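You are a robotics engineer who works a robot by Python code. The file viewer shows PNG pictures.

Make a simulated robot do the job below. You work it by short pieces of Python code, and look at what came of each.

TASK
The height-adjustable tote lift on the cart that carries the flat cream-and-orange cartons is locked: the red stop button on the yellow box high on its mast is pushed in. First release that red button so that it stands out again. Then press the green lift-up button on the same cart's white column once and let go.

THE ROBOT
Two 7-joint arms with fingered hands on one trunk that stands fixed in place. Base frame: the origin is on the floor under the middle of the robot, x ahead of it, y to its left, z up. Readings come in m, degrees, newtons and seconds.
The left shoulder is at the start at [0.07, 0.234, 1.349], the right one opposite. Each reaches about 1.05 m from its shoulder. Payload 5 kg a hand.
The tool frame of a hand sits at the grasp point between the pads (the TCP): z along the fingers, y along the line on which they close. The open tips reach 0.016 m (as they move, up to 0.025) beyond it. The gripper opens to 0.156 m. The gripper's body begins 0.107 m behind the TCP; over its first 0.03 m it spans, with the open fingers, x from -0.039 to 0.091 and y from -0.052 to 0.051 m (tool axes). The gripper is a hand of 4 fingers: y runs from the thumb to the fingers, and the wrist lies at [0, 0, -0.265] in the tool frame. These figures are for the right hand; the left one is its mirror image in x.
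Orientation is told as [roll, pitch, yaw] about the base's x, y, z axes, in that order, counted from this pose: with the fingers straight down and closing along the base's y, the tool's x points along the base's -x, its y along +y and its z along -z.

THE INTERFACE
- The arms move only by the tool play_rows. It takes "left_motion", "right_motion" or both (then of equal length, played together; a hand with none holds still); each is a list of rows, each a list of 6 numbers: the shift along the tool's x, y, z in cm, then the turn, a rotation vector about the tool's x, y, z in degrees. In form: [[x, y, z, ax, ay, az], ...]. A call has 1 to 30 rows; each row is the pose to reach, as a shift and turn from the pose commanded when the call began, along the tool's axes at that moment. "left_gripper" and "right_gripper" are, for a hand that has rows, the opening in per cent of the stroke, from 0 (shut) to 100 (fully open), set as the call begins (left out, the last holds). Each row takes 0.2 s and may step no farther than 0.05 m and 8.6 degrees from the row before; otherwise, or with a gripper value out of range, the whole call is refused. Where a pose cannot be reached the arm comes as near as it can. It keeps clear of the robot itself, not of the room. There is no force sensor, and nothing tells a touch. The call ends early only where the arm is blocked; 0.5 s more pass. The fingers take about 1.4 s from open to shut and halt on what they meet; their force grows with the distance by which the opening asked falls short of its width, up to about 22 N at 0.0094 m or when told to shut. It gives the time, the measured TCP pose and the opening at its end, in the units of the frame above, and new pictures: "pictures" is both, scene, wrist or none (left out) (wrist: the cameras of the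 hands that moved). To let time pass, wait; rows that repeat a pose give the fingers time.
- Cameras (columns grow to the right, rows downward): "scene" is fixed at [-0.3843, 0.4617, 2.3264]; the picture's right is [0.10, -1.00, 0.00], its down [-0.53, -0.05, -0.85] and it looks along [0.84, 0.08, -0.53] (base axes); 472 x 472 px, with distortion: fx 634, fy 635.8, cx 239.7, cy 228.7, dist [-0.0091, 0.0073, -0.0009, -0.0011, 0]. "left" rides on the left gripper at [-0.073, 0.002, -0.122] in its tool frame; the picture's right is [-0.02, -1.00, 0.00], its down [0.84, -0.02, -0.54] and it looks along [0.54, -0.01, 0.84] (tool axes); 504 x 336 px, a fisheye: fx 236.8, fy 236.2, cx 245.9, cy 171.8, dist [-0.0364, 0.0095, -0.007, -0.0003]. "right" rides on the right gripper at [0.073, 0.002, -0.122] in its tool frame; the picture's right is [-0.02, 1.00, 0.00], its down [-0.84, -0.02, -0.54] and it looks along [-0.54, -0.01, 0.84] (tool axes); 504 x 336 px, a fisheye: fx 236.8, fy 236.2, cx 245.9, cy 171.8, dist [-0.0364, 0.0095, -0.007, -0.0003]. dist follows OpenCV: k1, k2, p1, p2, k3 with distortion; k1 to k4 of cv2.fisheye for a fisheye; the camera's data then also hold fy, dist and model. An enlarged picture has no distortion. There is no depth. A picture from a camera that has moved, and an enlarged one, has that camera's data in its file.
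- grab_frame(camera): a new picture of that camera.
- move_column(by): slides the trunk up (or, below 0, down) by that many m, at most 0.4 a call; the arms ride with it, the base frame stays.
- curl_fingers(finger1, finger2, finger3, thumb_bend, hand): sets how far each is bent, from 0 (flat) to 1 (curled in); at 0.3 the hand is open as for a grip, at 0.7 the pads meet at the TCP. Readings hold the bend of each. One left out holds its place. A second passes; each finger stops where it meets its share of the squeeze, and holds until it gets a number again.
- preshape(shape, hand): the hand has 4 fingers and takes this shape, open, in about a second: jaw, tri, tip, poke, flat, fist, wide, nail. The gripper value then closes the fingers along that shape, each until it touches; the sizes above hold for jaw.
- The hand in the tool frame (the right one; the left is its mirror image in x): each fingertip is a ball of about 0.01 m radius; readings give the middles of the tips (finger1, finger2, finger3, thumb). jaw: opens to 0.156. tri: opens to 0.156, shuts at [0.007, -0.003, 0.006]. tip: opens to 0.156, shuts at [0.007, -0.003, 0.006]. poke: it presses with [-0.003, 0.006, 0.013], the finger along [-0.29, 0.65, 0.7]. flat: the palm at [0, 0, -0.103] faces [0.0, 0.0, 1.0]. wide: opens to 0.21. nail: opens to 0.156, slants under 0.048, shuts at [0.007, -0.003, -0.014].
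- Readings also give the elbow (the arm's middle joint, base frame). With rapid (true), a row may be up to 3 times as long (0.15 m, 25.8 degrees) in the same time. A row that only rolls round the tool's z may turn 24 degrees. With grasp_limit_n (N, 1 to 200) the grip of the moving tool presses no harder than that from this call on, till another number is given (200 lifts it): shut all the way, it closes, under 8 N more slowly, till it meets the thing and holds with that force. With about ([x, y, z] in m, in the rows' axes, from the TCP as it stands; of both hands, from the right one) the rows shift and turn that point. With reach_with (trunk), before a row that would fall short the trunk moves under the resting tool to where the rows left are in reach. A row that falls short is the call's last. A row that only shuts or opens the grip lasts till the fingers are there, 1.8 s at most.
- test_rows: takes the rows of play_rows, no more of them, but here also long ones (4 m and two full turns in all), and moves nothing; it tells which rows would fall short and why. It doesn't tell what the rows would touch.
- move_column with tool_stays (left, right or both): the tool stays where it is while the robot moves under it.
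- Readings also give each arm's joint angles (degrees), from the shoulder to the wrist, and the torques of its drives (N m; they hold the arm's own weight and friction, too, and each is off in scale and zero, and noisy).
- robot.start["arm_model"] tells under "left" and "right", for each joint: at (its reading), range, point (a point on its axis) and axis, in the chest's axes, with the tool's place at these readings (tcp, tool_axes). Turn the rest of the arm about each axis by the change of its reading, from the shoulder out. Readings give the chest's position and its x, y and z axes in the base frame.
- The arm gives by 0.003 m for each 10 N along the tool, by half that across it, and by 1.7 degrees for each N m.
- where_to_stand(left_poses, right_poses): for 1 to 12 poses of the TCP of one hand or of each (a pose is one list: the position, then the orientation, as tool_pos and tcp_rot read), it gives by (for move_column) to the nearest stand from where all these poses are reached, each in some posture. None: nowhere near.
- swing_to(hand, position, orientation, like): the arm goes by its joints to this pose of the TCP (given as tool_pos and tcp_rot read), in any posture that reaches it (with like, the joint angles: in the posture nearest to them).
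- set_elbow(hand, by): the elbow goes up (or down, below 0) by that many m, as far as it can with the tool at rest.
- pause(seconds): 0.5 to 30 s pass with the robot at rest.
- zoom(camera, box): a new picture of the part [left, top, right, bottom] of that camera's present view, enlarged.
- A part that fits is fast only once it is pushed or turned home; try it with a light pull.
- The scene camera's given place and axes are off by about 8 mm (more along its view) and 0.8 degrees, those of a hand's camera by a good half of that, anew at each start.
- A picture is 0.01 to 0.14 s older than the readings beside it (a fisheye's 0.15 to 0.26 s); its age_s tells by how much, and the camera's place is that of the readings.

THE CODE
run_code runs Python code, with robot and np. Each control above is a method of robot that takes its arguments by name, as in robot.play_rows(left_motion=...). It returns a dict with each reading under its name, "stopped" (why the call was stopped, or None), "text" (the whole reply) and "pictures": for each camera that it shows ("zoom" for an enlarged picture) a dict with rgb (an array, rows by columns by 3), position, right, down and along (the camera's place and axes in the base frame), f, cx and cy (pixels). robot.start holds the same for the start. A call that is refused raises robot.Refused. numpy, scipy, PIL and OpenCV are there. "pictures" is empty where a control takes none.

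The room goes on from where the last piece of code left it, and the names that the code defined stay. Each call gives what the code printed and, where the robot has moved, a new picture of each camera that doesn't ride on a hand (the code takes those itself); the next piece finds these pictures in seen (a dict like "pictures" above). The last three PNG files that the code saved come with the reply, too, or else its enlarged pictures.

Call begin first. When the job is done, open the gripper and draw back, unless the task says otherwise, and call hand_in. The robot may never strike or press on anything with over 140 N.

Request:
begin()

```text
The code runs in /workdir/runs/start0.
clock: 0.0
left_tool_pos: [0.3777, 0.2335, 1.5858]
left_tcp_rot: [0.1, -0.1, 0.0]
left_opening: 0.1558
left_shape: jaw
left_bend: [0.3, 0.3, 0.3, 0.3]
left_fingertips: [[-0.022, 0.0886, 0.0065], [0.0223, 0.0875, 0.0055], [0.0226, -0.0875, 0.0059], [-0.0219, -0.0893, 0.0063]]
left_joint angles: [8.1, 144.5, 27.6, 87.5, -29.4, 115.2, -67.1]
left_joint torques: [6.34, 5.02, 5.61, -9.9, 0.87, -0.02, 0.12]
left_elbow: [0.0588, 0.4243, 1.6472]
right_tool_pos: [0.379, -0.234, 1.5377]
right_tcp_rot: [0.0, -0.1, -0.2]
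right_opening: 0.1559
right_shape: jaw
right_bend: [0.3, 0.3, 0.3, 0.3]
right_fingertips: [[0.0228, 0.0871, 0.0061], [-0.0223, 0.0869, 0.007], [-0.0221, -0.0871, 0.0062], [0.022, -0.087, 0.006]]
right_joint angles: [13.9, 146.0, 19.1, 96.6, -27.2, 107.9, 110.6]
right_joint torques: [10.13, 7.59, 6.27, -10.22, 1.32, 0.01, 0.07]
right_elbow: [0.0302, -0.4208, 1.648]
trunk travel left (down, up): [-0.734, 0.206]
chest position: [-0.0002, 0.0009, 1.3486]
chest axes: [[1.0, 0.0, -0.0001], [0.0, 1.0, 0.0], [0.0001, 0.0, 1.0]]
at 0 s; pictures: scene
```

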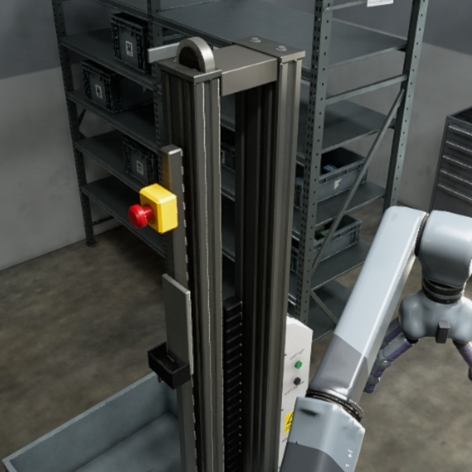

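```python
import numpy as np, json
from PIL import Image
print(robot.start.keys())
print(robot.start['arm_model'])
for c in ['left','right']:
    r=robot.grab_frame(camera=c)
    p=r['pictures'][c]
    print({k:v for k,v in p.items() if k!='rgb'})
    Image.fromarray(p['rgb']).resize((1008,672),Image.LANCZOS).save(c+'.png')
r=robot.grab_frame(camera='scene')
p=r['pictures']['scene']
print({k:v for k,v in p.items() if k!='rgb'})
Image.fromarray(p['rgb']).resize((944,944),Image.LANCZOS).save('scene.png')
```

```text
dict_keys(['stopped', 'text', 'clock', 'left_tool_pos', 'left_tcp_rot', 'left_opening', 'left_shape', 'left_bend', 'left_fingertips', 'left_joint angles', 'left_joint torques', 'left_elbow', 'right_tool_pos', 'right_tcp_rot', 'right_opening', 'right_shape', 'right_bend', 'right_fingertips', 'right_joint angles', 'right_joint torques', 'right_elbow', 'trunk travel left (down, up)', 'chest position', 'chest axes', 'pictures', 'arm_model'])
{'left': {'at': [8.12, 144.48, 27.56, 87.51, -29.4, 115.16, -67.09], 'range': [[-66.0, 170.0], [-23.0, 147.0], [-147.0, 147.0], [2.0, 144.0], [-164.0, 164.0], [-115.0, 115.0], [-172.0, 172.0]], 'point': [[0.0699, 0.157, 0.0001], [0.0699, 0.2336, 0.0001], [0.0578, 0.2949, 0.085], [0.0571, 0.4254, 0.2961], [0.1648, 0.3975, 0.3795], [0.3781, 0.2341, 0.502], [0.3782, 0.2341, 0.447]], 'axis': [[0.0, -1.0, 0.0], [0.99, 0.0, 0.1413], [0.115, -0.581, -0.8057], [0.5309, 0.7215, -0.4445], [-0.8338, 0.351, -0.426], [0.3882, 0.9216, -0.0004], [-0.0007, 0.0007, 1.0]], 'slides': [False, False, False, False, False, False, False], 'tcp': [0.3783, 0.2339, 0.2374], 'tool_axes': [[-1.0, -0.0012, -0.0007], [-0.0012, 1.0, -0.0007], [0.0007, -0.0007, -1.0]]}, 'right': {'at': [13.89, 146.01, 19.06, 96.58, -27.18, 107.94, 110.59], 'range': [[-66.0, 170.0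], [-23.0, 147.0], [-147.0, 147.0], [2.0, 144.0], [-164.0, 164.0], [-115.0, 115.0], [-172.0, 172.0]], 'point': [[0.0699, -0.157, 0.0001], [0.0699, -0.2336, 0.0001], [0.0489, -0.2925, 0.0849], [0.0286, -0.4211, 0.2962], [0.1459, -0.3933, 0.3658], [0.3781, -0.2341, 0.4547], [0.3782, -0.234, 0.3997]], 'axis': [[0.0, -1.0, 0.0], [-0.9708, 0.0, -0.2401], [-0.199, -0.5591, 0.8049], [-0.4439, 0.7836, 0.4346], [0.8907, 0.333, 0.3093], [-0.3503, 0.9366, 0.0002], [0.0012, 0.0006, -1.0]], 'slides': [False, False, False, False, False, False, False], 'tcp': [0.3784, -0.2339, 0.1901], 'tool_axes': [[-1.0, 0.0015, -0.0012], [0.0015, 1.0, 0.0006], [0.0012, 0.0006, -1.0]]}}
{'position': array([0.4541, 0.2362, 1.707 ]), 'right': array([ 2.450e-02, -9.997e-01,  2.000e-04]), 'down': array([-0.8394, -0.0205,  0.5432]), 'along': array([-0.543 , -0.0134, -0.8396]), 'f': 236.8, 'cx': 245.9, 'cy': 171.8, 'fy': 236.2, 'dist': array([-0.0364,  0.0095, -0.007 , -0.0003]), 'model': 'fisheye', 'age_s': 0.231}
{'position': array([ 0.3064, -0.2328,  1.6599]), 'right': array([2.520e-02, 9.997e-01, 4.000e-04]), 'down': array([ 0.838 , -0.0214,  0.5453]), 'along': array([ 0.5451, -0.0135, -0.8382]), 'f': 236.8, 'cx': 245.9, 'cy': 171.8, 'fy': 236.2, 'dist': array([-0.0364,  0.0095, -0.007 , -0.0003]), 'model': 'fisheye', 'age_s': 0.196}
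{'position': array([-0.3843,  0.4617,  2.3264]), 'right': array([ 0.0984, -0.9951,  0.    ]), 'down': array([-0.5272, -0.0521, -0.8482]), 'along': array([ 0.844 ,  0.0834, -0.5298]), 'f': 634.0, 'cx': 239.7, 'cy': 228.7, 'fy': 635.8, 'dist': array([-0.0091,  0.0073, -0.0009, -0.0011,  0.    ]), 'model': 'radial', 'age_s': 0.036}
at 0 s; pictures: left.png, right.png, scene.png
```

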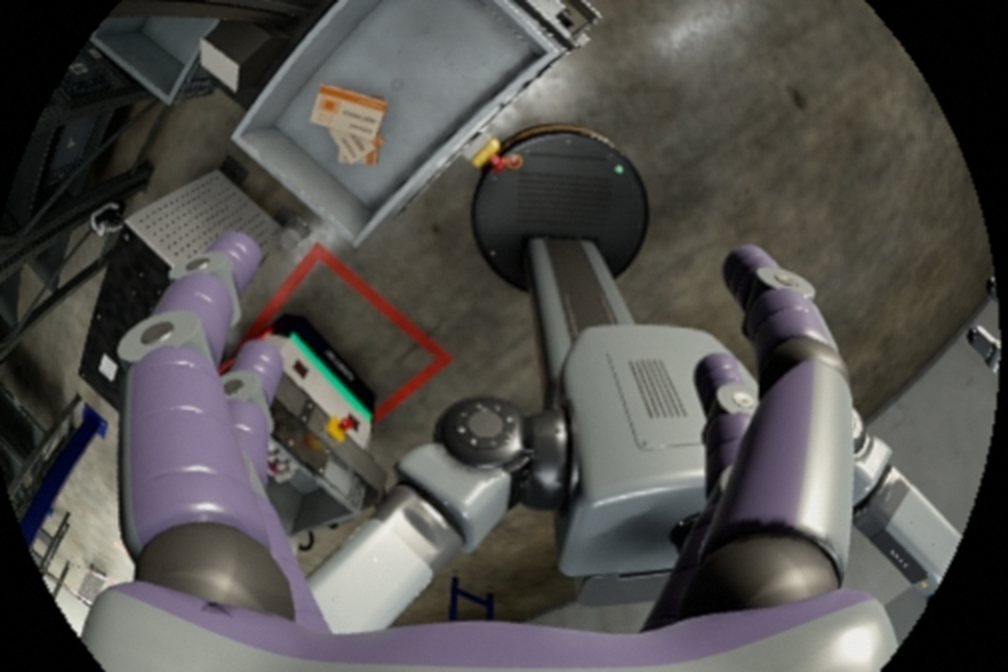

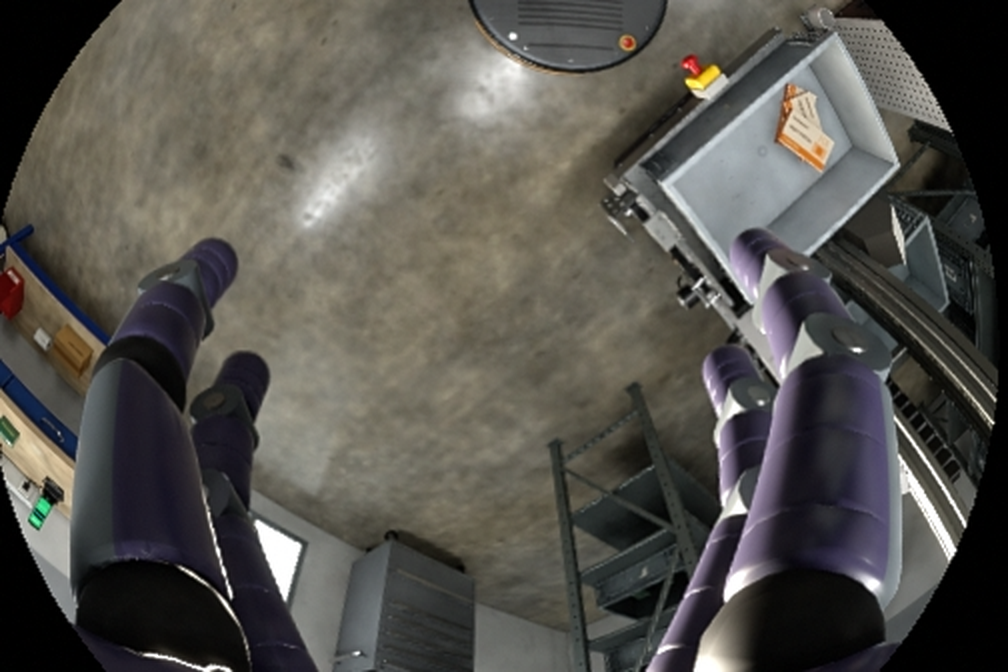

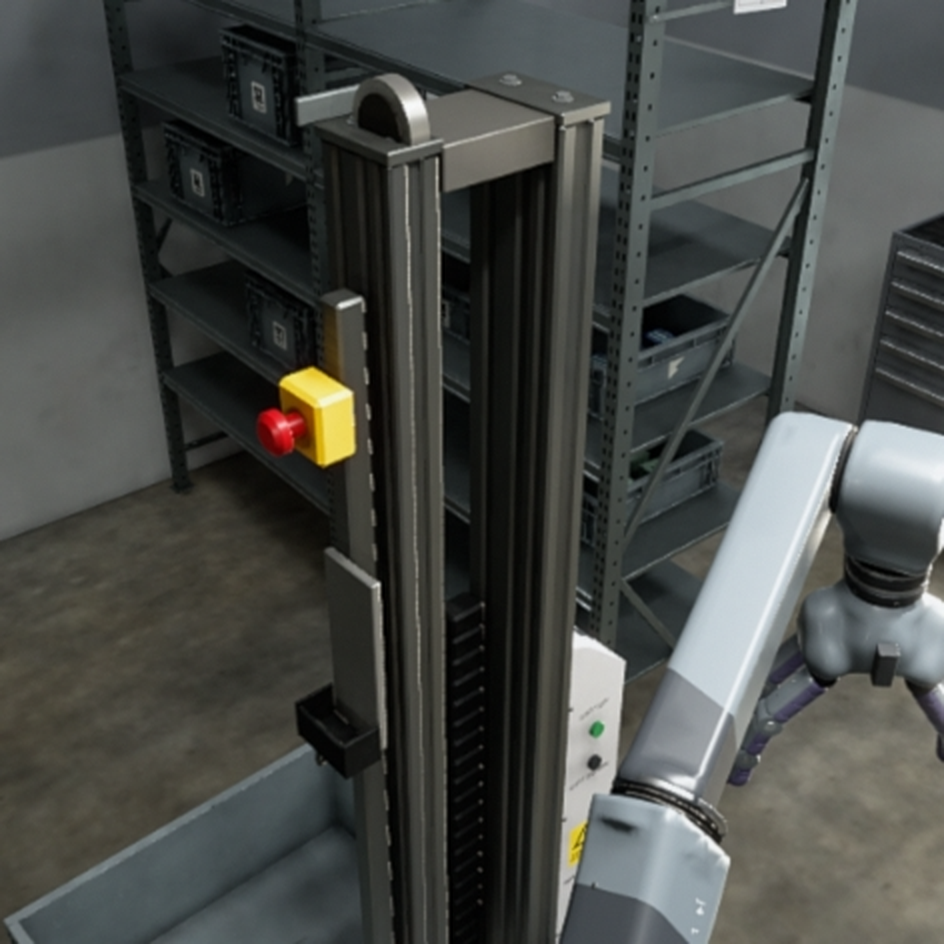

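```python
import cv2
from scipy.spatial.transform import Rotation as Rot
def ray(p,u,v):
    K=np.array([[p['f'],0,p['cx']],[0,p.get('fy',p['f']),p['cy']],[0,0,1.]])
    pt=np.array([[[u,v]]],float)
    m=p.get('model')
    if m=='fisheye':
        x,y=cv2.fisheye.undistortPoints(pt,K,np.array(p['dist'],float))[0,0]
    elif m=='radial':
        x,y=cv2.undistortPoints(pt,K,np.array(p['dist'],float))[0,0]
    else:
        x=(u-p['cx'])/p['f'];y=(v-p['cy'])/p.get('fy',p['f'])
    d=x*np.array(p['right'])+y*np.array(p['down'])+np.array(p['along'])
    return np.array(p['position']),d/np.linalg.norm(d)
def proj(p,X):
    X=np.array(X,float)-p['position']
    c=np.array([X@p['right'],X@p['down'],X@p['along']])
    m=p.get('model')
    if m=='fisheye':
        r=np.hypot(c[0],c[1]);th=np.arctan2(r,c[2]);k=p['dist']
        td=th*(1+k[0]*th**2+k[1]*th**4+k[2]*th**6+k[3]*th**8)
        return np.array([p['cx']+p['f']*td*c[0]/r,p['cy']+p['fy']*td*c[1]/r])
    K=np.array([[p['f'],0,p['cx']],[0,p.get('fy',p['f']),p['cy']],[0,0,1.]])
    d=np.array(p['dist'],float) if m=='radial' else np.zeros(5)
    return cv2.projectPoints(c.reshape(1,1,3),np.zeros(3),np.zeros(3),K,d)[0][0,0]
def tri(rays):
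    A=np.zeros((3,3));b=np.zeros(3)
    for o,d in rays:
        M=np.eye(3)-np.outer(d,d);A+=M;b+=M@o
    X=np.linalg.solve(A,b)
    return X,[np.linalg.norm((np.eye(3)-np.outer(d,d))@(X-o)) for o,d in rays]
def zoom(cam,box,name):
    r=robot.zoom(camera=cam,box=box);p=r['pictures']['zoom']
    Image.fromarray(p['rgb']).save(name+'.png');return p
z1=zoom('scene',[110,165,200,255],'z1')
z2=zoom('scene',[250,310,360,450],'z2')
z3=zoom('right',[300,0,504,204],'z3')
print({k:v for k,v in z1.items() if k!='rgb'},z1['rgb'].shape)
```

```text
{'position': array([-0.3843,  0.4617,  2.3264]), 'right': array([ 0.0984, -0.9951,  0.    ]), 'down': array([-0.5272, -0.0521, -0.8482]), 'along': array([ 0.844 ,  0.0834, -0.5298]), 'f': 3325.2, 'cx': 680.2, 'cy': 333.5, 'age_s': 0.036} (472, 472, 3)
at 0 s; pictures: z1.png, z2.png, z3.png
```

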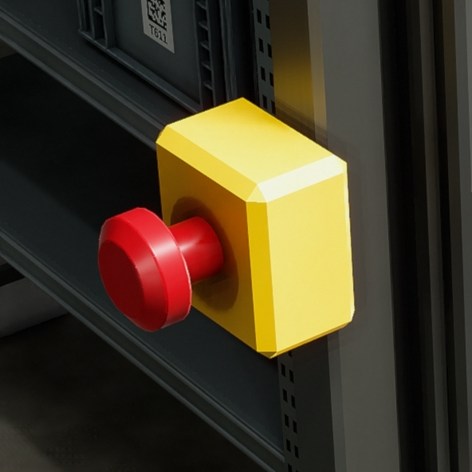

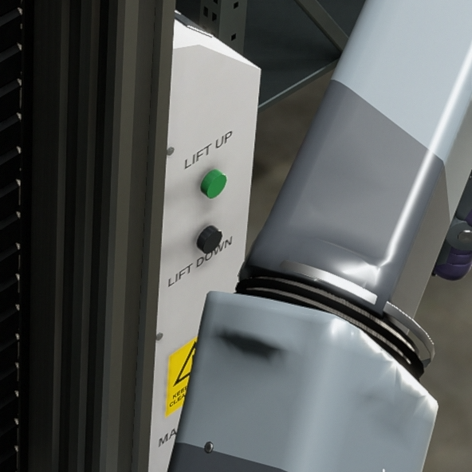

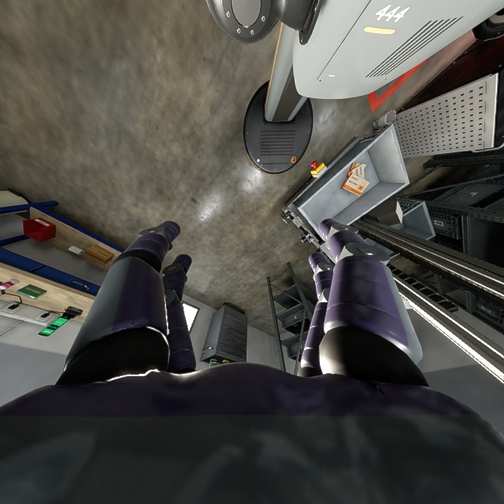

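```python
PL=robot.grab_frame(camera='left')['pictures']['left'];PR=robot.grab_frame(camera='right')['pictures']['right'];PS=robot.grab_frame(camera='scene')['pictures']['scene']
for n,a,b in [('A',(357,243),(835,32)),('B',(235,135),(897,162)),('C',(555,55),(655,170)),('lowred',(500,165),(690,63)),('carton',(350,115),(805,135))]:
    X,e=tri([ray(PL,a[0]/2,a[1]/2),ray(PR,b[0]/2,b[1]/2)]);print(n,X.round(3),np.round(e,3),proj(PS,X))
o,d=ray(PS,139,215);print('red',o,d)
for t in np.arange(0.6,1.5,0.1):print(t,(o+t*d).round(3))
o,d=ray(PS,298,364.5);print('green',o,d)
for t in np.arange(1.0,2.0,0.1):print(t,(o+t*d).round(3))
o,d=ray(PS,5,461);print('totecorner',o,d)
for t in np.arange(1.0,2.5,0.1):print(t,(o+t*d).round(3))
```

```text
A [0.097 0.521 0.763] [0.001 0.001] [233.1565849 774.4482821]
B [0.368 0.791 0.762] [0.001 0.001] [132.07337168 616.54509559]
C [0.504 0.109 0.695] [0.003 0.003] [414.04269749 601.56954047]
lowred [0.246 0.211 0.619] [0.005 0.005] [378.29662059 733.1787459 ]
carton [0.372 0.56  0.615] [0.003 0.003] [229.71113864 655.67180424]
red [-0.3843  0.4617  2.3264] [ 0.8291638   0.23947316 -0.50511385]
0.6 [0.113 0.605 2.023]
0.7 [0.196 0.629 1.973]
0.7999999999999999 [0.279 0.653 1.922]
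0.8999999999999999 [0.362 0.677 1.872]
0.9999999999999999 [0.445 0.701 1.821]
1.0999999999999999 [0.528 0.725 1.771]
1.1999999999999997 [0.611 0.749 1.72 ]
1.2999999999999998 [0.694 0.773 1.67 ]
1.4 [0.777 0.797 1.619]
green [-0.3843  0.4617  2.3264] [ 0.72101614 -0.01889825 -0.69266051]
1.0 [0.337 0.443 1.634]
1.1 [0.409 0.441 1.564]
1.2000000000000002 [0.481 0.439 1.495]
1.3000000000000003 [0.553 0.437 1.426]
1.4000000000000004 [0.625 0.435 1.357]
1.5000000000000004 [0.697 0.433 1.287]
1.6000000000000005 [0.769 0.431 1.218]
1.7000000000000006 [0.841 0.43  1.149]
1.8000000000000007 [0.914 0.428 1.08 ]
1.9000000000000008 [0.986 0.426 1.01 ]
totecorner [-0.3843  0.4617  2.3264] [ 0.54491997  0.38405088 -0.74536377]
1.0 [0.161 0.846 1.581]
1.1 [0.215 0.884 1.506]
1.2000000000000002 [0.27  0.923 1.432]
1.3000000000000003 [0.324 0.961 1.357]
1.4000000000000004 [0.379 0.999 1.283]
1.5000000000000004 [0.433 1.038 1.208]
1.6000000000000005 [0.488 1.076 1.134]
1.7000000000000006 [0.542 1.115 1.059]
1.8000000000000007 [0.597 1.153 0.985]
1.9000000000000008 [0.651 1.191 0.91 ]
2.000000000000001 [0.706 1.23  0.836]
2.100000000000001 [0.76  1.268 0.761]
2.200000000000001 [0.815 1.307 0.687]
2.300000000000001 [0.869 1.345 0.612]
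2.4000000000000012 [0.924 1.383 0.538]
at 0 s; pictures: none, as the robot has not moved
```

```python
R0=np.diag([-1.,1,-1])
def rpy2R(r): return Rot.from_euler('xyz',r,degrees=True).as_matrix()@R0
def R2rpy(R): return Rot.from_matrix(R@R0.T).as_euler('xyz',degrees=True)
S=dict(robot.start)
def upd(r):
    for k,v in r.items():
        if k not in('pictures',): S[k]=v
    return r
def pose(h): return np.array(S[h+'_tool_pos'],float),rpy2R(S[h+'_tcp_rot'])
def status(h):
    print(h,'pos',S[h+'_tool_pos'],'rot',S[h+'_tcp_rot'],'open',S[h+'_opening'],'q',S[h+'_joint angles'],'elbow',S[h+'_elbow'],'stopped',S.get('stopped'),'chest',S['chest position'],'t',S['clock'])
def mkrows(h,P,R,step=0.03,astep=6,start=None):
    p0,Rc=pose(h) if start is None else start
    dp=Rc.T@(np.array(P)-p0); rv=Rot.from_matrix(Rc.T@R).as_rotvec()
    n=int(max(1,np.ceil(np.linalg.norm(dp)/step),np.ceil(np.degrees(np.linalg.norm(rv))/astep)))
    return [list(np.r_[dp*100*i/n,np.degrees(rv)*i/n].round(4)) for i in range(1,n+1)]
AM=robot.start['arm_model']
def fk(h,q,chest=None):
    m=AM[h];chest=np.array(S['chest position'] if chest is None else chest,float)
    R=np.eye(3);t=np.zeros(3);pts=[];axs=[]
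    for i in range(7):
        p=np.array(m['point'][i]);a=np.array(m['axis'][i]);a=a/np.linalg.norm(a)
        pts.append(R@p+t+chest);axs.append(R@a)
        Ri=Rot.from_rotvec(a*np.radians(q[i]-m['at'][i])).as_matrix()
        t=t+R@(p-Ri@p);R=R@Ri
    return R@np.array(m['tcp'])+t+chest,R@np.array(m['tool_axes']).T,np.array(pts),np.array(axs)
print(fk('left',S['left_joint angles']))
p,R=pose('left')
Rn=Rot.from_euler('z',-95,degrees=True).as_matrix()@R
rows=mkrows('left',p,Rn)
print(robot.test_rows(left_motion=rows)['text'])
```

```text
(array([0.37793868, 0.2346319 , 1.58607555]), array([[-1.00000076e+00, -5.89728255e-04,  2.38882381e-04],
       [-5.89261076e-04,  1.00000079e+00, -9.59780846e-05],
       [-2.39665897e-04, -9.52789922e-05, -1.00000046e+00]]), array([[0.0697    , 0.1579    , 1.3487    ],
       [0.0697    , 0.2345    , 1.3487    ],
       [0.05762662, 0.29577006, 1.4336254 ],
       [0.05698167, 0.42618051, 1.6447809 ],
       [0.16465428, 0.39820581, 1.72819124],
       [0.37786071, 0.23467208, 1.85067568],
       [0.37793536, 0.23470527, 1.79567565]]), array([[ 0.00000000e+00, -1.00000000e+00,  0.00000000e+00],
       [ 9.90016746e-01,  0.00000000e+00,  1.40949787e-01],
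       [ 1.14750859e-01, -5.80733733e-01, -8.05965615e-01],
       [ 5.31296145e-01,  7.21417528e-01, -4.44163434e-01],
       [-8.33611151e-01,  3.51522870e-01, -4.26056476e-01],
       [ 3.88592682e-01,  9.21409641e-01, -2.22265657e-05],
       [-2.38882264e-04,  9.59780376e-05,  9.99999967e-01]]))
every row is in reach
left fingertips at the last pose, as now bent (base frame): [[0.464, 0.204, 1.58], [0.468, 0.248, 1.58], [0.293, 0.263, 1.58], [0.289, 0.22, 1.58]]
at 0 s; pictures: scene
```

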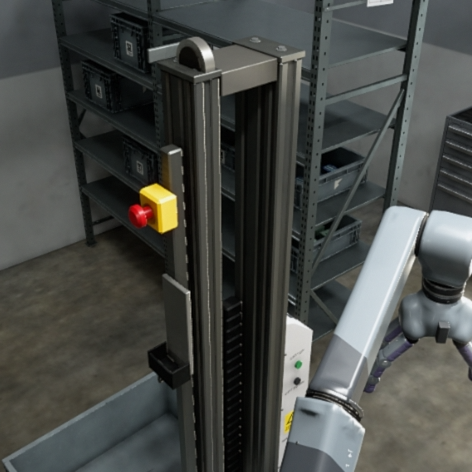

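```python
def go(h,P,R,step=0.03,astep=6,**kw):
    rows=mkrows(h,P,R,step,astep)
    assert len(rows)<=30,len(rows)
    r=upd(robot.play_rows(**{h+'_motion':rows},**kw));status(h);return r
def tst(h,P,R,step=0.03,astep=6):
    print(robot.test_rows(**{h+'_motion':mkrows(h,P,R,step,astep)})['text'])
def snap(c,name=None,scale=2):
    p=robot.grab_frame(camera=c)['pictures'][c]
    im=Image.fromarray(p['rgb']);im.resize((im.width*scale,im.height*scale),Image.LANCZOS).save((name or c)+'.png');return p
Rz=lambda a:Rot.from_euler('z',a,degrees=True).as_matrix()
Ry=lambda a:Rot.from_euler('y',a,degrees=True).as_matrix()
Rx=lambda a:Rot.from_euler('x',a,degrees=True).as_matrix()
go('left',p,Rn)
Rr=Rz(65)@Ry(-40)@R0
tst('right',[0.45,-0.2,1.5],Rr)
L1=snap('left')
```

```text
left pos [0.3769, 0.235, 1.5861] rot [0.0, -0.2, -95.0] open 0.1558 q [8.1, 144.3, 27.7, 87.5, -29.4, 115.4, -162.0] elbow [0.0566, 0.4246, 1.6435] stopped None chest [-0.0003, 0.0008, 1.3482] t 3.6
every row is in reach
right fingertips at the last pose, as now bent (base frame): [[0.365, -0.175, 1.482], [0.379, -0.144, 1.51], [0.537, -0.217, 1.51], [0.523, -0.248, 1.482]]
at 4 s; pictures: scene, left.png
```

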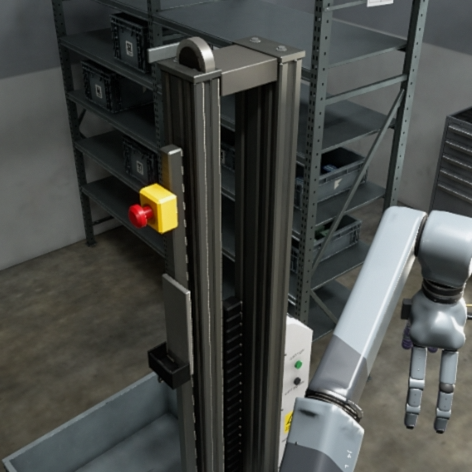

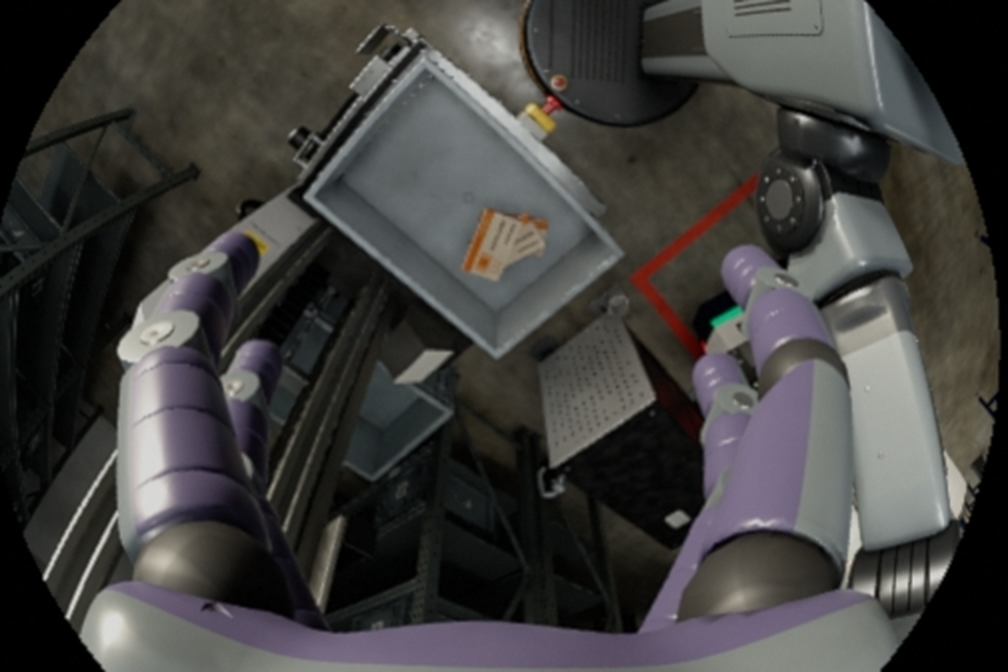

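```python
go('right',[0.45,-0.2,1.5],Rr)
R1=snap('right')
im=Image.fromarray(R1['rgb']).rotate(180).resize((1512,1008),Image.LANCZOS);im.save('right.png')
```

```text
right pos [0.4503, -0.2001, 1.501] rot [-0.2, -40.0, 65.3] open 0.1559 q [6.0, 107.9, 30.9, 108.2, -36.5, 82.9, 58.8] elbow [0.0835, -0.5637, 1.4759] stopped None chest [-0.0003, 0.0009, 1.3487] t 6.8
at 7 s; pictures: scene, right.png
```

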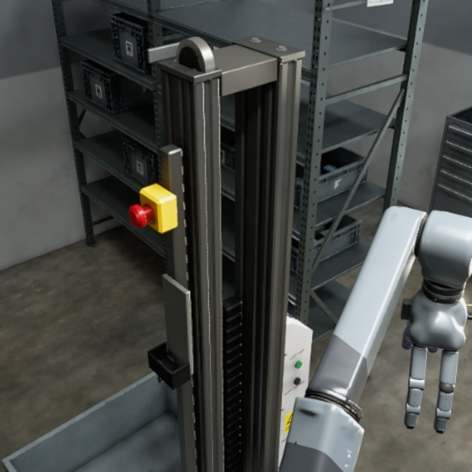

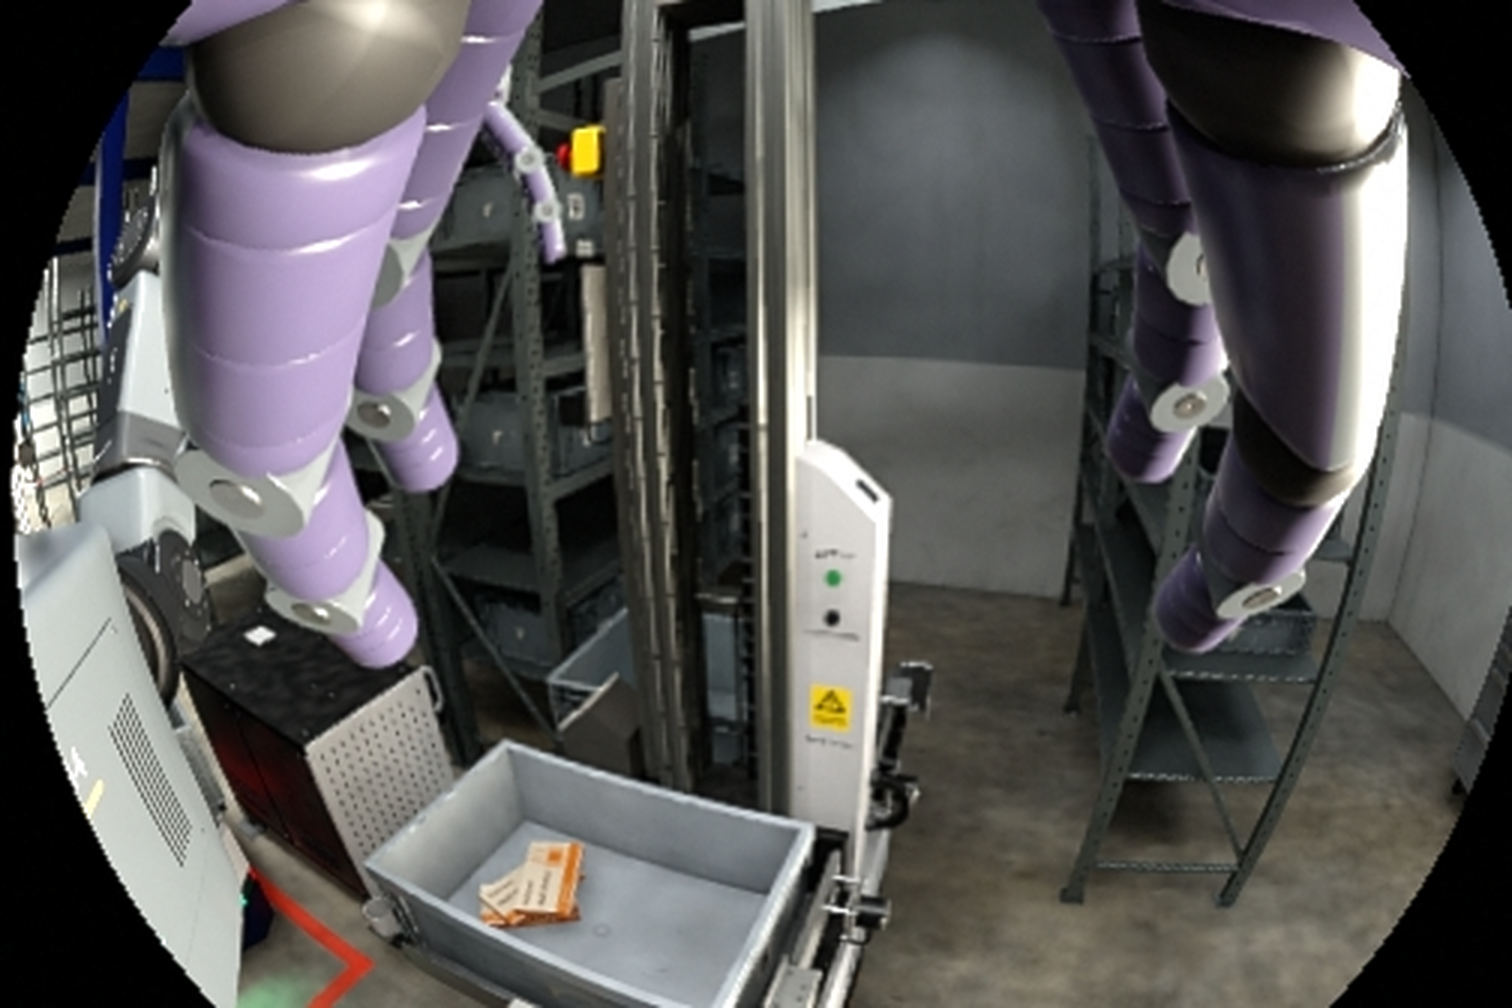

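```python
inv=lambda U,V:(503-(U-1)/3,335-(V-1)/3)
g=inv(833,578);rb=inv(563,155)
print(g,rb)
print('green',tri([ray(R1,*g),ray(PS,298,364.5)]))
print('red',tri([ray(R1,*rb),ray(PS,141,215)]))
zg=zoom('right',[int(g[0]-40),int(g[1]-40),int(g[0]+40),int(g[1]+40)],'z1')
zr=zoom('right',[int(rb[0]-40),int(rb[1]-40),int(rb[0]+40),int(rb[1]+40)],'z2')
```

```text
(225.66666666666669, 142.66666666666666) (315.66666666666663, 283.6666666666667)
green (array([0.83887029, 0.4295812 , 1.15500404]), [np.float64(0.0026489993818312844), np.float64(0.0026489993818314614)])
red (array([0.56280195, 0.73057903, 1.7524856 ]), [np.float64(0.002501547002551126), np.float64(0.0025015470025510954)])
at 7 s; pictures: z1.png, z2.png
```

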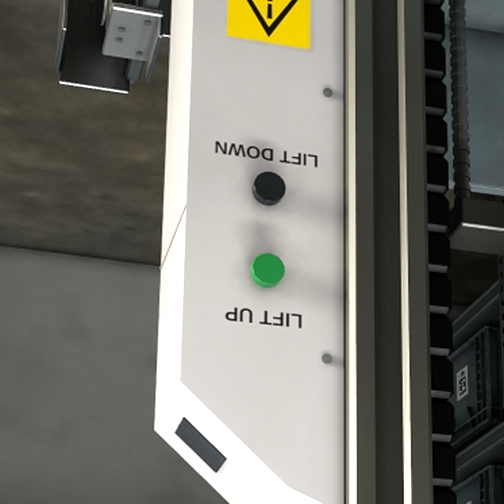

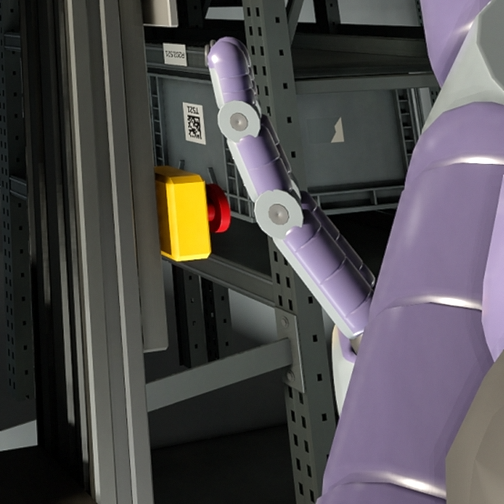

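```python
def hit_plane(r,p0,n):
    o,d=r;return o+d*((np.array(p0)-o)@n)/(d@n)
def vplane(p,u,v):
    o,d=ray(p,u,v);n=np.cross(d,[0,0,1.]);return o,n/np.linalg.norm(n)
for n,s,rv in [('nearcol left edge',(195,82),(622,300)),('nearcol2',(221,75),(660,300)),('farcol',(279,62),(748,300)),('farcol2',(303,58),(812,300)),('plate top',(189,292),(603,266)),('bracket',(173,373),(590,425))]:
    print(n,hit_plane(ray(PS,*s),*vplane(R1,*inv(*rv))).round(3))
for n,a,b in [('A',(366,862),(620/2,254/2)),('B',(503,743),(496/2,357/2)),('D',(812,824),(305/2,197/2))]:
    print(n,tri([ray(R1,*inv(*a)),ray(L1,*b)]))
red=np.array([0.563,0.731,1.752])
def Rtool(z,x):
    z=np.array(z,float);z/=np.linalg.norm(z);x=np.array(x,float);x=x-z*(x@z);x/=np.linalg.norm(x);return np.c_[x,np.cross(z,x),z]
def dirv(az,el=0):az,el=np.radians([az,el]);return np.array([np.cos(az)*np.cos(el),np.sin(az)*np.cos(el),np.sin(el)])
for az in [-45,-40,-35,-30,-20]:
    R=Rtool(dirv(az),[0,0,-1])
    print(az,robot.where_to_stand(left_poses=[list(red)+list(R2rpy(R)),list(red-0.04*dirv(az))+list(R2rpy(R))])['text'])
```

```text
nearcol left edge [0.628 0.636 1.974]
nearcol2 [0.671 0.598 1.973]
farcol [0.757 0.502 1.971]
farcol2 [0.825 0.459 1.96 ]
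plate top [0.608 0.661 1.549]
bracket [0.585 0.701 1.345]
A (array([0.09398207, 0.56547244, 0.72634216]), [np.float64(0.011202644406546516), np.float64(0.011202644406546584)])
B (array([0.38501487, 0.81189976, 0.75153644]), [np.float64(0.018101358430912352), np.float64(0.018101358430912453)])
D (array([0.77863497, 0.36401741, 0.78342449]), [np.float64(0.00010632139804560701), np.float64(0.0001063213980455592)])
solution.py:74: UserWarning: Gimbal lock detected. Setting third angle to zero since it is not possible to uniquely determine all angles.
-45 by: None
-40 by: None
-35 by: 0.2
-30 by: 0.2
-20 by: 0.2
at 7 s; pictures: scene
```

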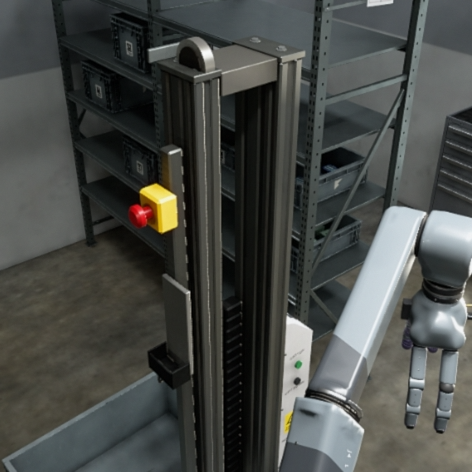

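```python
import warnings;warnings.filterwarnings('ignore')
upd(robot.move_column(by=0.2));status('left')
p,R=pose('left')
go('left',p,R0)
Rv=Rtool(dirv(-5,0),[0,0,-1])
tst('left',[0.36,0.50,1.76],Rtool(dirv(0,-45),[-1,0,-1]))
tst('left',[0.38,0.72,1.75],Rv)
```

```text
left pos [0.3779, 0.2335, 1.7856] rot [0.0, -0.2, -95.0] open 0.1558 q [8.1, 144.6, 27.6, 87.2, -29.1, 115.4, -162.1] elbow [0.0561, 0.4268, 1.839] stopped None chest [0.0007, -0.0012, 1.546] t 9.8
left pos [0.3774, 0.2344, 1.7844] rot [0.0, -0.2, 0.1] open 0.1558 q [8.4, 144.4, 27.4, 87.8, -29.4, 115.1, -67.0] elbow [0.054, 0.4279, 1.845] stopped None chest [-0.0005, 0.0005, 1.549] t 13.5
every row is in reach
left fingertips at the last pose, as now bent (base frame): [[0.38, 0.587, 1.773], [0.349, 0.587, 1.742], [0.349, 0.411, 1.742], [0.38, 0.411, 1.773]]
every row is in reach
left fingertips at the last pose, as now bent (base frame): [[0.394, 0.806, 1.773], [0.394, 0.806, 1.729], [0.378, 0.631, 1.729], [0.378, 0.631, 1.773]]
at 13 s; pictures: scene
```

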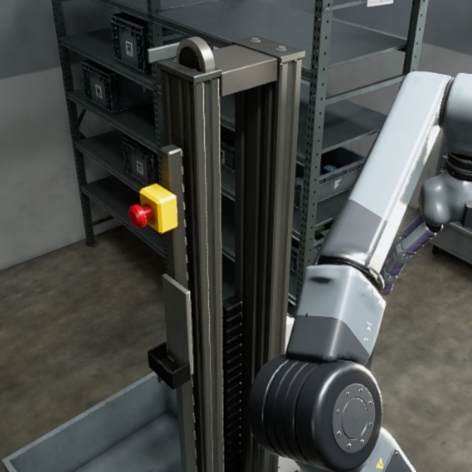

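```python
go('left',[0.37,0.50,1.72],Rtool(dirv(0,-45),[-1,0,-1]))
L2=snap('left','l2')
go('left',[0.39,0.72,1.75],Rv)
L3=snap('left','l3')
```

```text
left pos [0.3689, 0.5018, 1.7217] rot [-0.1, -44.7, -0.2] open 0.1558 q [84.8, 122.3, -34.0, 109.5, -63.4, 91.6, -90.1] elbow [-0.0985, 0.5369, 1.5927] stopped None chest [0.0007, 0.0007, 1.5517] t 16.7
left pos [0.3875, 0.7201, 1.7483] rot [27.8, -89.9, -32.6] open 0.1558 q [122.5, 128.4, -77.8, 94.0, -49.9, 58.6, -134.3] elbow [-0.0959, 0.5284, 1.4524] stopped None chest [-0.0003, 0.0011, 1.5497] t 19.4
at 19 s; pictures: scene, l2.png, l3.png
```

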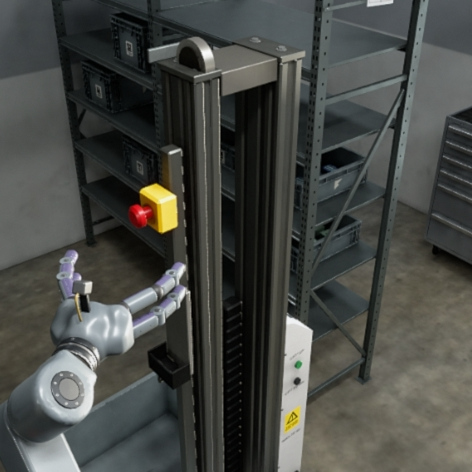

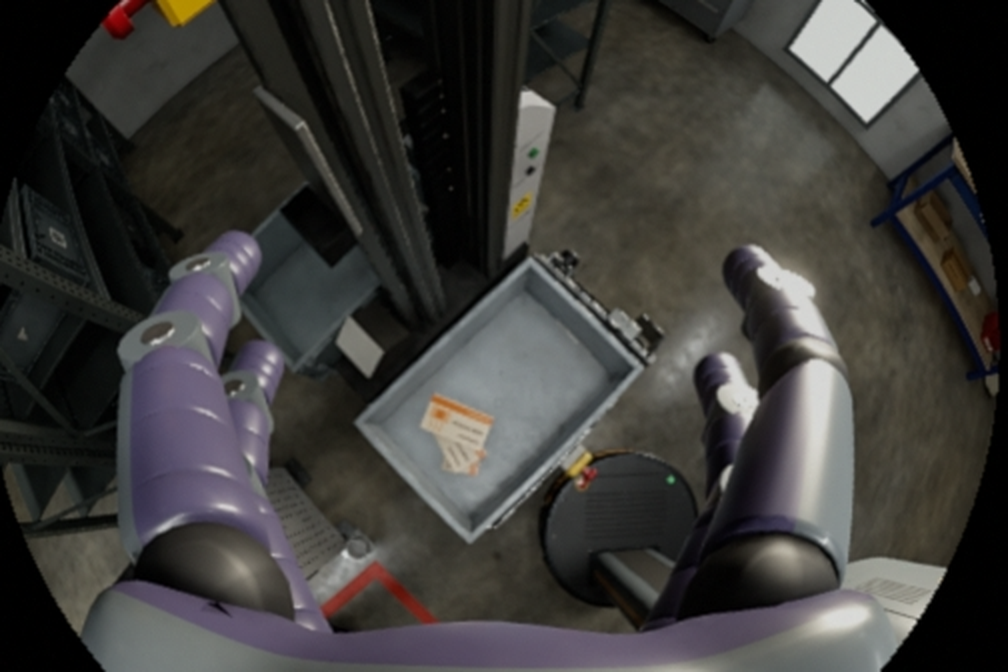

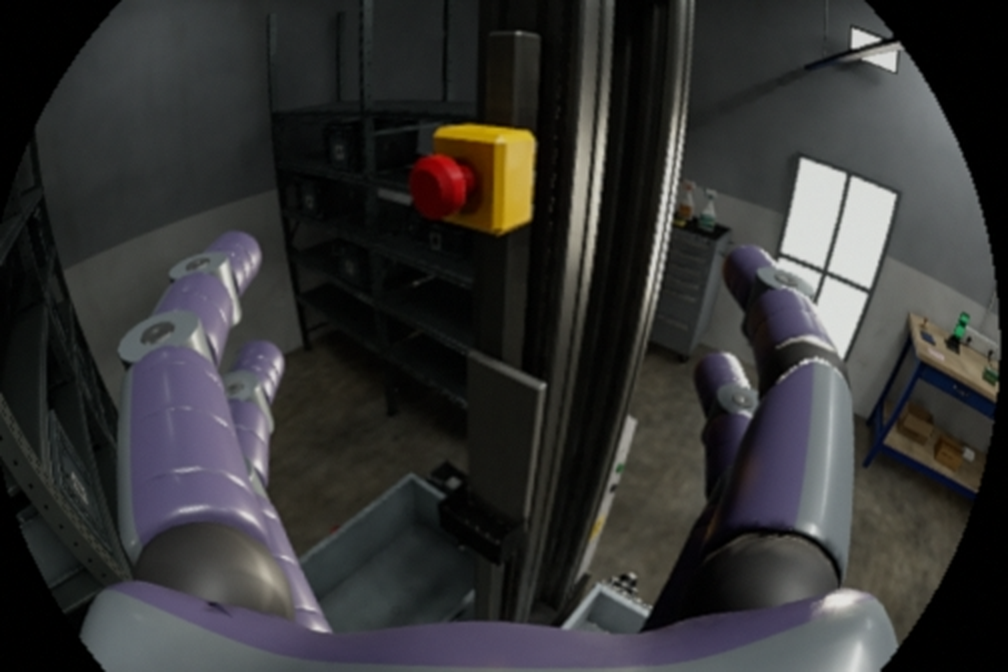

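```python
ZL3=zoom('left',[195,48,280,133],'z1')
Image.fromarray(ZL3['rgb']).resize((1008,1008),Image.LANCZOS).save('z1.png')
ZS=zoom('scene',[115,170,195,250],'z2')
Image.fromarray(ZS['rgb']).resize((944,944),Image.LANCZOS).save('z2.png')
print({k:v for k,v in ZL3.items() if k!='rgb'},ZL3['rgb'].shape)
```

```text
{'position': array([0.2676, 0.7309, 1.8204]), 'right': array([-0.0809, -0.9964,  0.0248]), 'down': array([-0.5462,  0.0235, -0.8373]), 'along': array([ 0.8337, -0.0814, -0.5461]), 'f': 1170.4, 'cx': 300.4, 'cy': 698.1, 'age_s': 0.259} (504, 504, 3)
at 19 s; pictures: z1.png, z2.png
```

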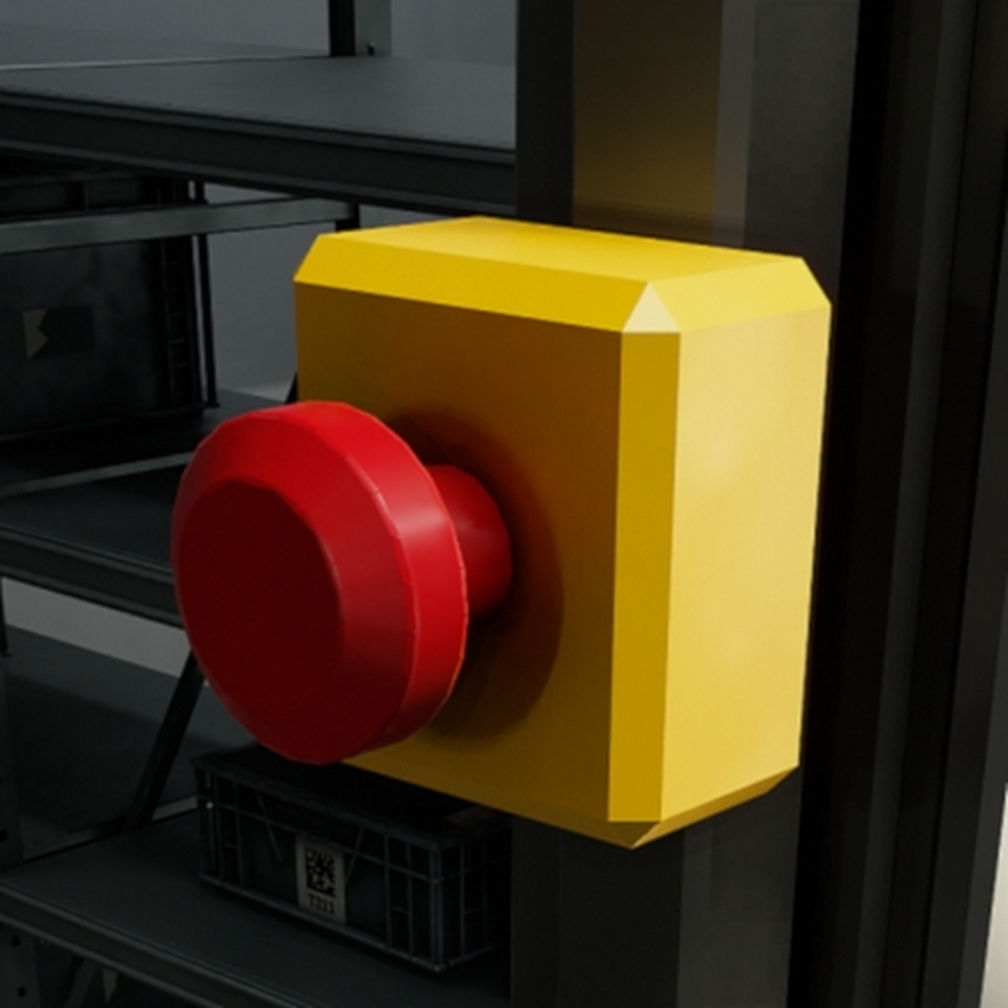

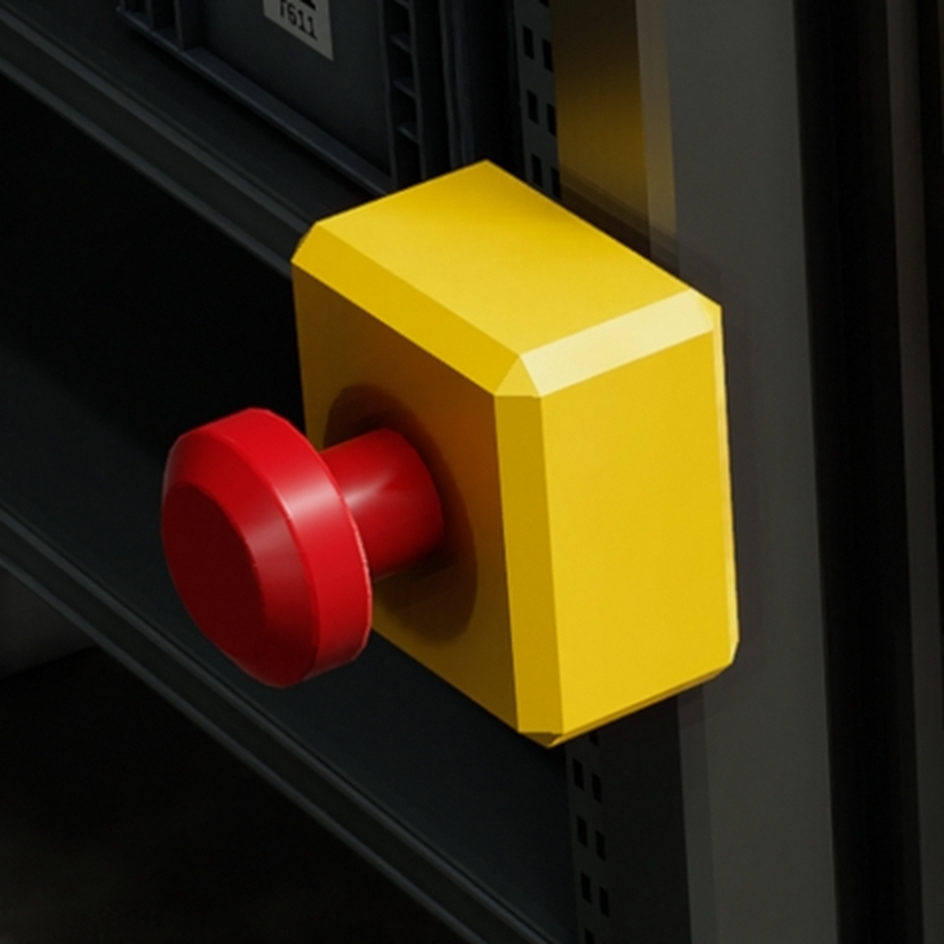

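```python
h2=lambda u,v:((u-0.5)/2,(v-0.5)/2)
fL3={'P1':(622,332),'P2':(294,282),'P3':(609,821),'P4':(472,217),'P5':(801,257),'P6':(651,282),'C':(262,586)}
fS={'P1':(495,395),'P2':(291,262),'P3':(518,732),'P4':(487,160),'P5':(694,290),'P6':(521,355),'C':(211,568)}
X={}
for k in fL3:
    X[k],e=tri([ray(ZL3,*h2(*fL3[k])),ray(ZS,*h2(*fS[k]))]);print(k,X[k].round(4),np.round(e,4))
def zoomat(cam,P,X,half,name,sc=2):
    u,v=proj(P,X);z=zoom(cam,[int(u-half),int(v-half),int(u+half),int(v+half)],name)
    im=Image.fromarray(z['rgb']);im.resize((im.width*sc,im.height*sc),Image.LANCZOS).save(name+'.png');return z
R4=Rtool(dirv(-25,0),[0,0,-1])
tst('left',red-0.11*dirv(-25),R4)
go('left',red-0.11*dirv(-25),R4)
L4=snap('left','l4');ZL4=zoomat('left',L4,red+[0.015,-0.015,0],48,'z1')
```

```text
P1 [0.565  0.7024 1.7744] [0.001 0.001]
P2 [0.6017 0.7418 1.7744] [0.0008 0.0008]
P3 [0.5646 0.7026 1.7153] [0.0009 0.0009]
P4 [0.63   0.7174 1.7788] [0.0013 0.0013]
P5 [0.5916 0.6772 1.7792] [0.0012 0.0012]
P6 [0.5686 0.6988 1.7793] [0.0009 0.0009]
C [0.5548 0.7454 1.7478] [0.0009 0.0009]
every row is in reach
left fingertips at the last pose, as now bent (base frame): [[0.508, 0.852, 1.776], [0.508, 0.852, 1.732], [0.434, 0.693, 1.732], [0.434, 0.693, 1.776]]
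left pos [0.4639, 0.7748, 1.7542] rot [148.8, -89.5, -173.9] open 0.1558 q [122.9, 103.1, -85.6, 56.6, -32.9, 79.4, -154.7] elbow [0.0297, 0.5834, 1.5249] stopped None chest [-0.0, 0.0011, 1.5497] t 20.8
at 21 s; pictures: scene, l4.png, z1.png
```

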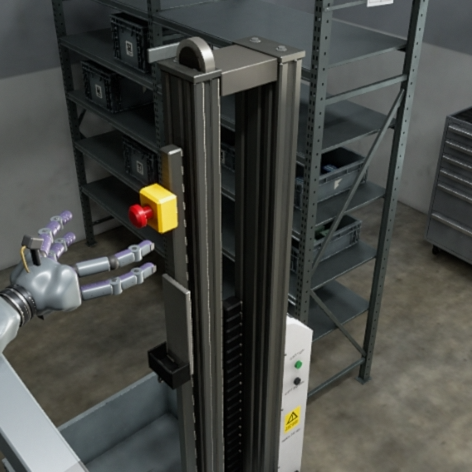

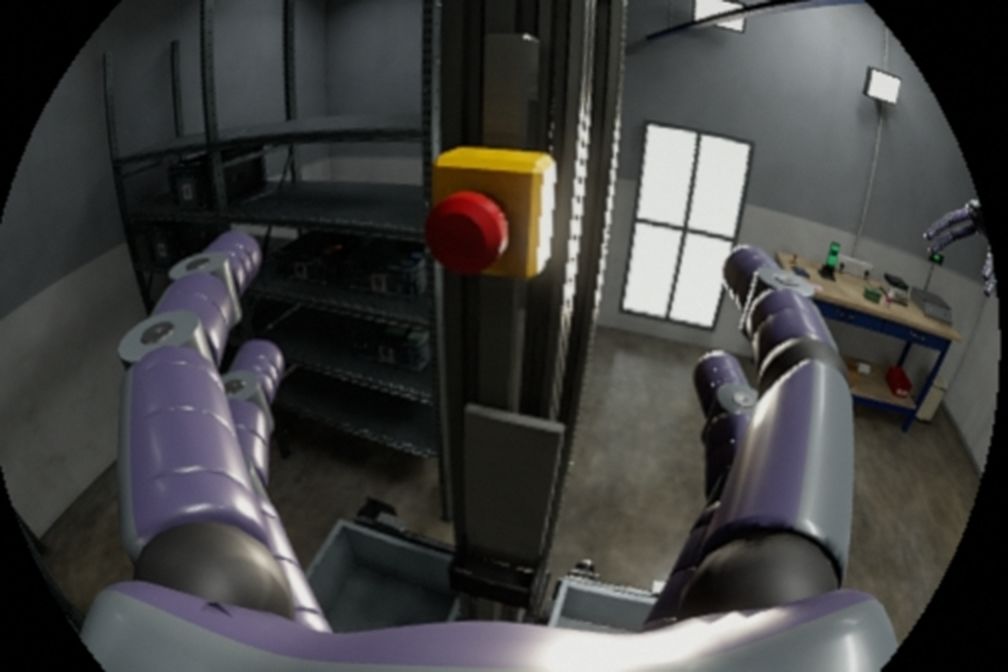

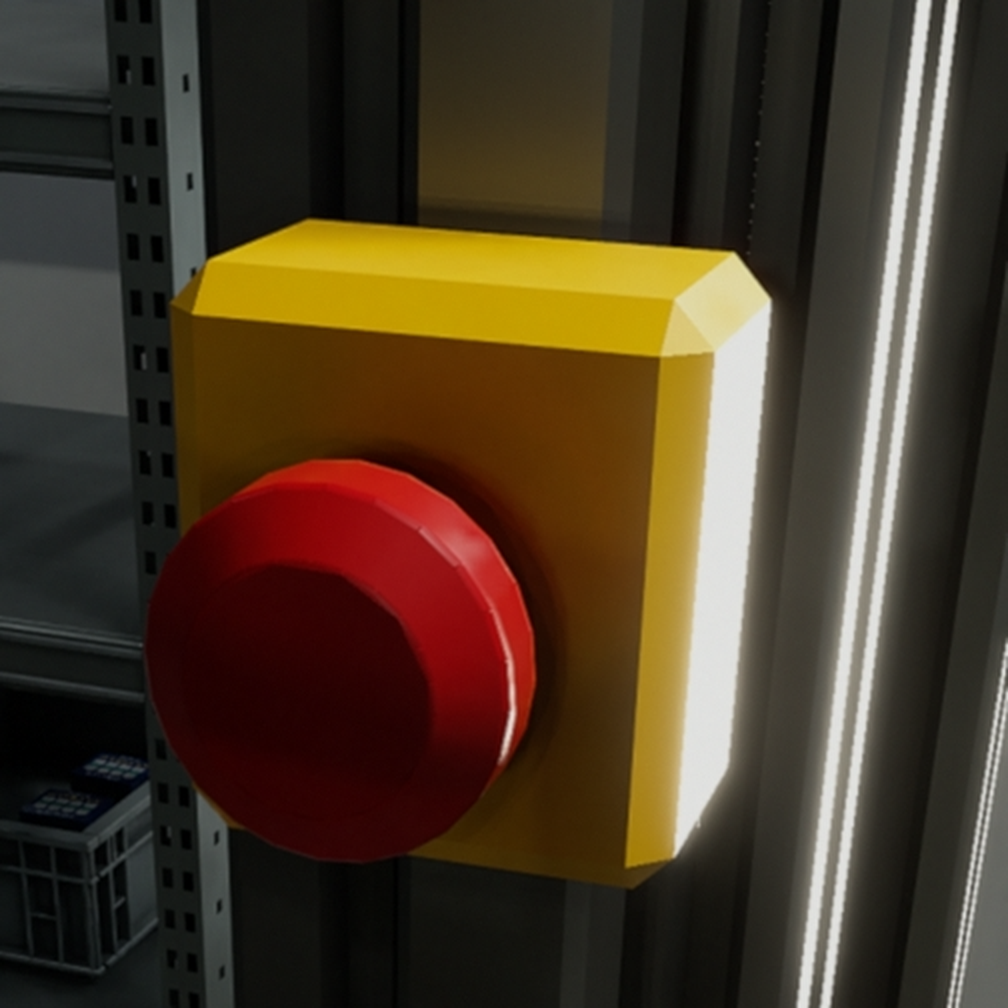

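```python
fL4={'P1':(660,357),'P2':(192,314),'P3':(625,868),'P4':(307,219),'P5':(733,252),'P6':(675,298),'C':(305,683)}
for k in fL3:
    X[k],e=tri([ray(ZL3,*h2(*fL3[k])),ray(ZL4,*h2(*fL4[k]))]);print(k,X[k].round(4),np.round(e,4))
R5=Rtool(dirv(35,15),[0,0,-1]);P5=np.array([0.44,0.62,1.69])
tst('left',[0.39,0.72,1.75],Rv)
go('left',[0.39,0.72,1.75],Rv)
tst('left',P5,R5)
```

```text
P1 [0.5673 0.7029 1.7747] [0. 0.]
P2 [0.6063 0.7426 1.7744] [0.0002 0.0002]
P3 [0.5676 0.7029 1.7147] [0.0002 0.0002]
P4 [0.6309 0.7184 1.7796] [0.0002 0.0002]
P5 [0.5946 0.6777 1.7796] [0. 0.]
P6 [0.5712 0.6993 1.7797] [0.0001 0.0001]
C [0.5625 0.7466 1.746 ] [0.0003 0.0003]
every row is in reach
left fingertips at the last pose, as now bent (base frame): [[0.405, 0.807, 1.772], [0.405, 0.807, 1.728], [0.39, 0.632, 1.728], [0.39, 0.632, 1.772]]
left pos [0.3898, 0.7183, 1.7489] rot [-19.9, -89.9, 15.1] open 0.1558 q [123.2, 127.9, -78.1, 93.8, -50.4, 58.8, -133.9] elbow [-0.0906, 0.5302, 1.4477] stopped None chest [0.0004, -0.0001, 1.551] t 22.3
every row is in reach
left fingertips at the last pose, as now bent (base frame): [[0.391, 0.694, 1.714], [0.401, 0.7, 1.671], [0.502, 0.556, 1.671], [0.492, 0.55, 1.714]]
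at 22 s; pictures: scene
```

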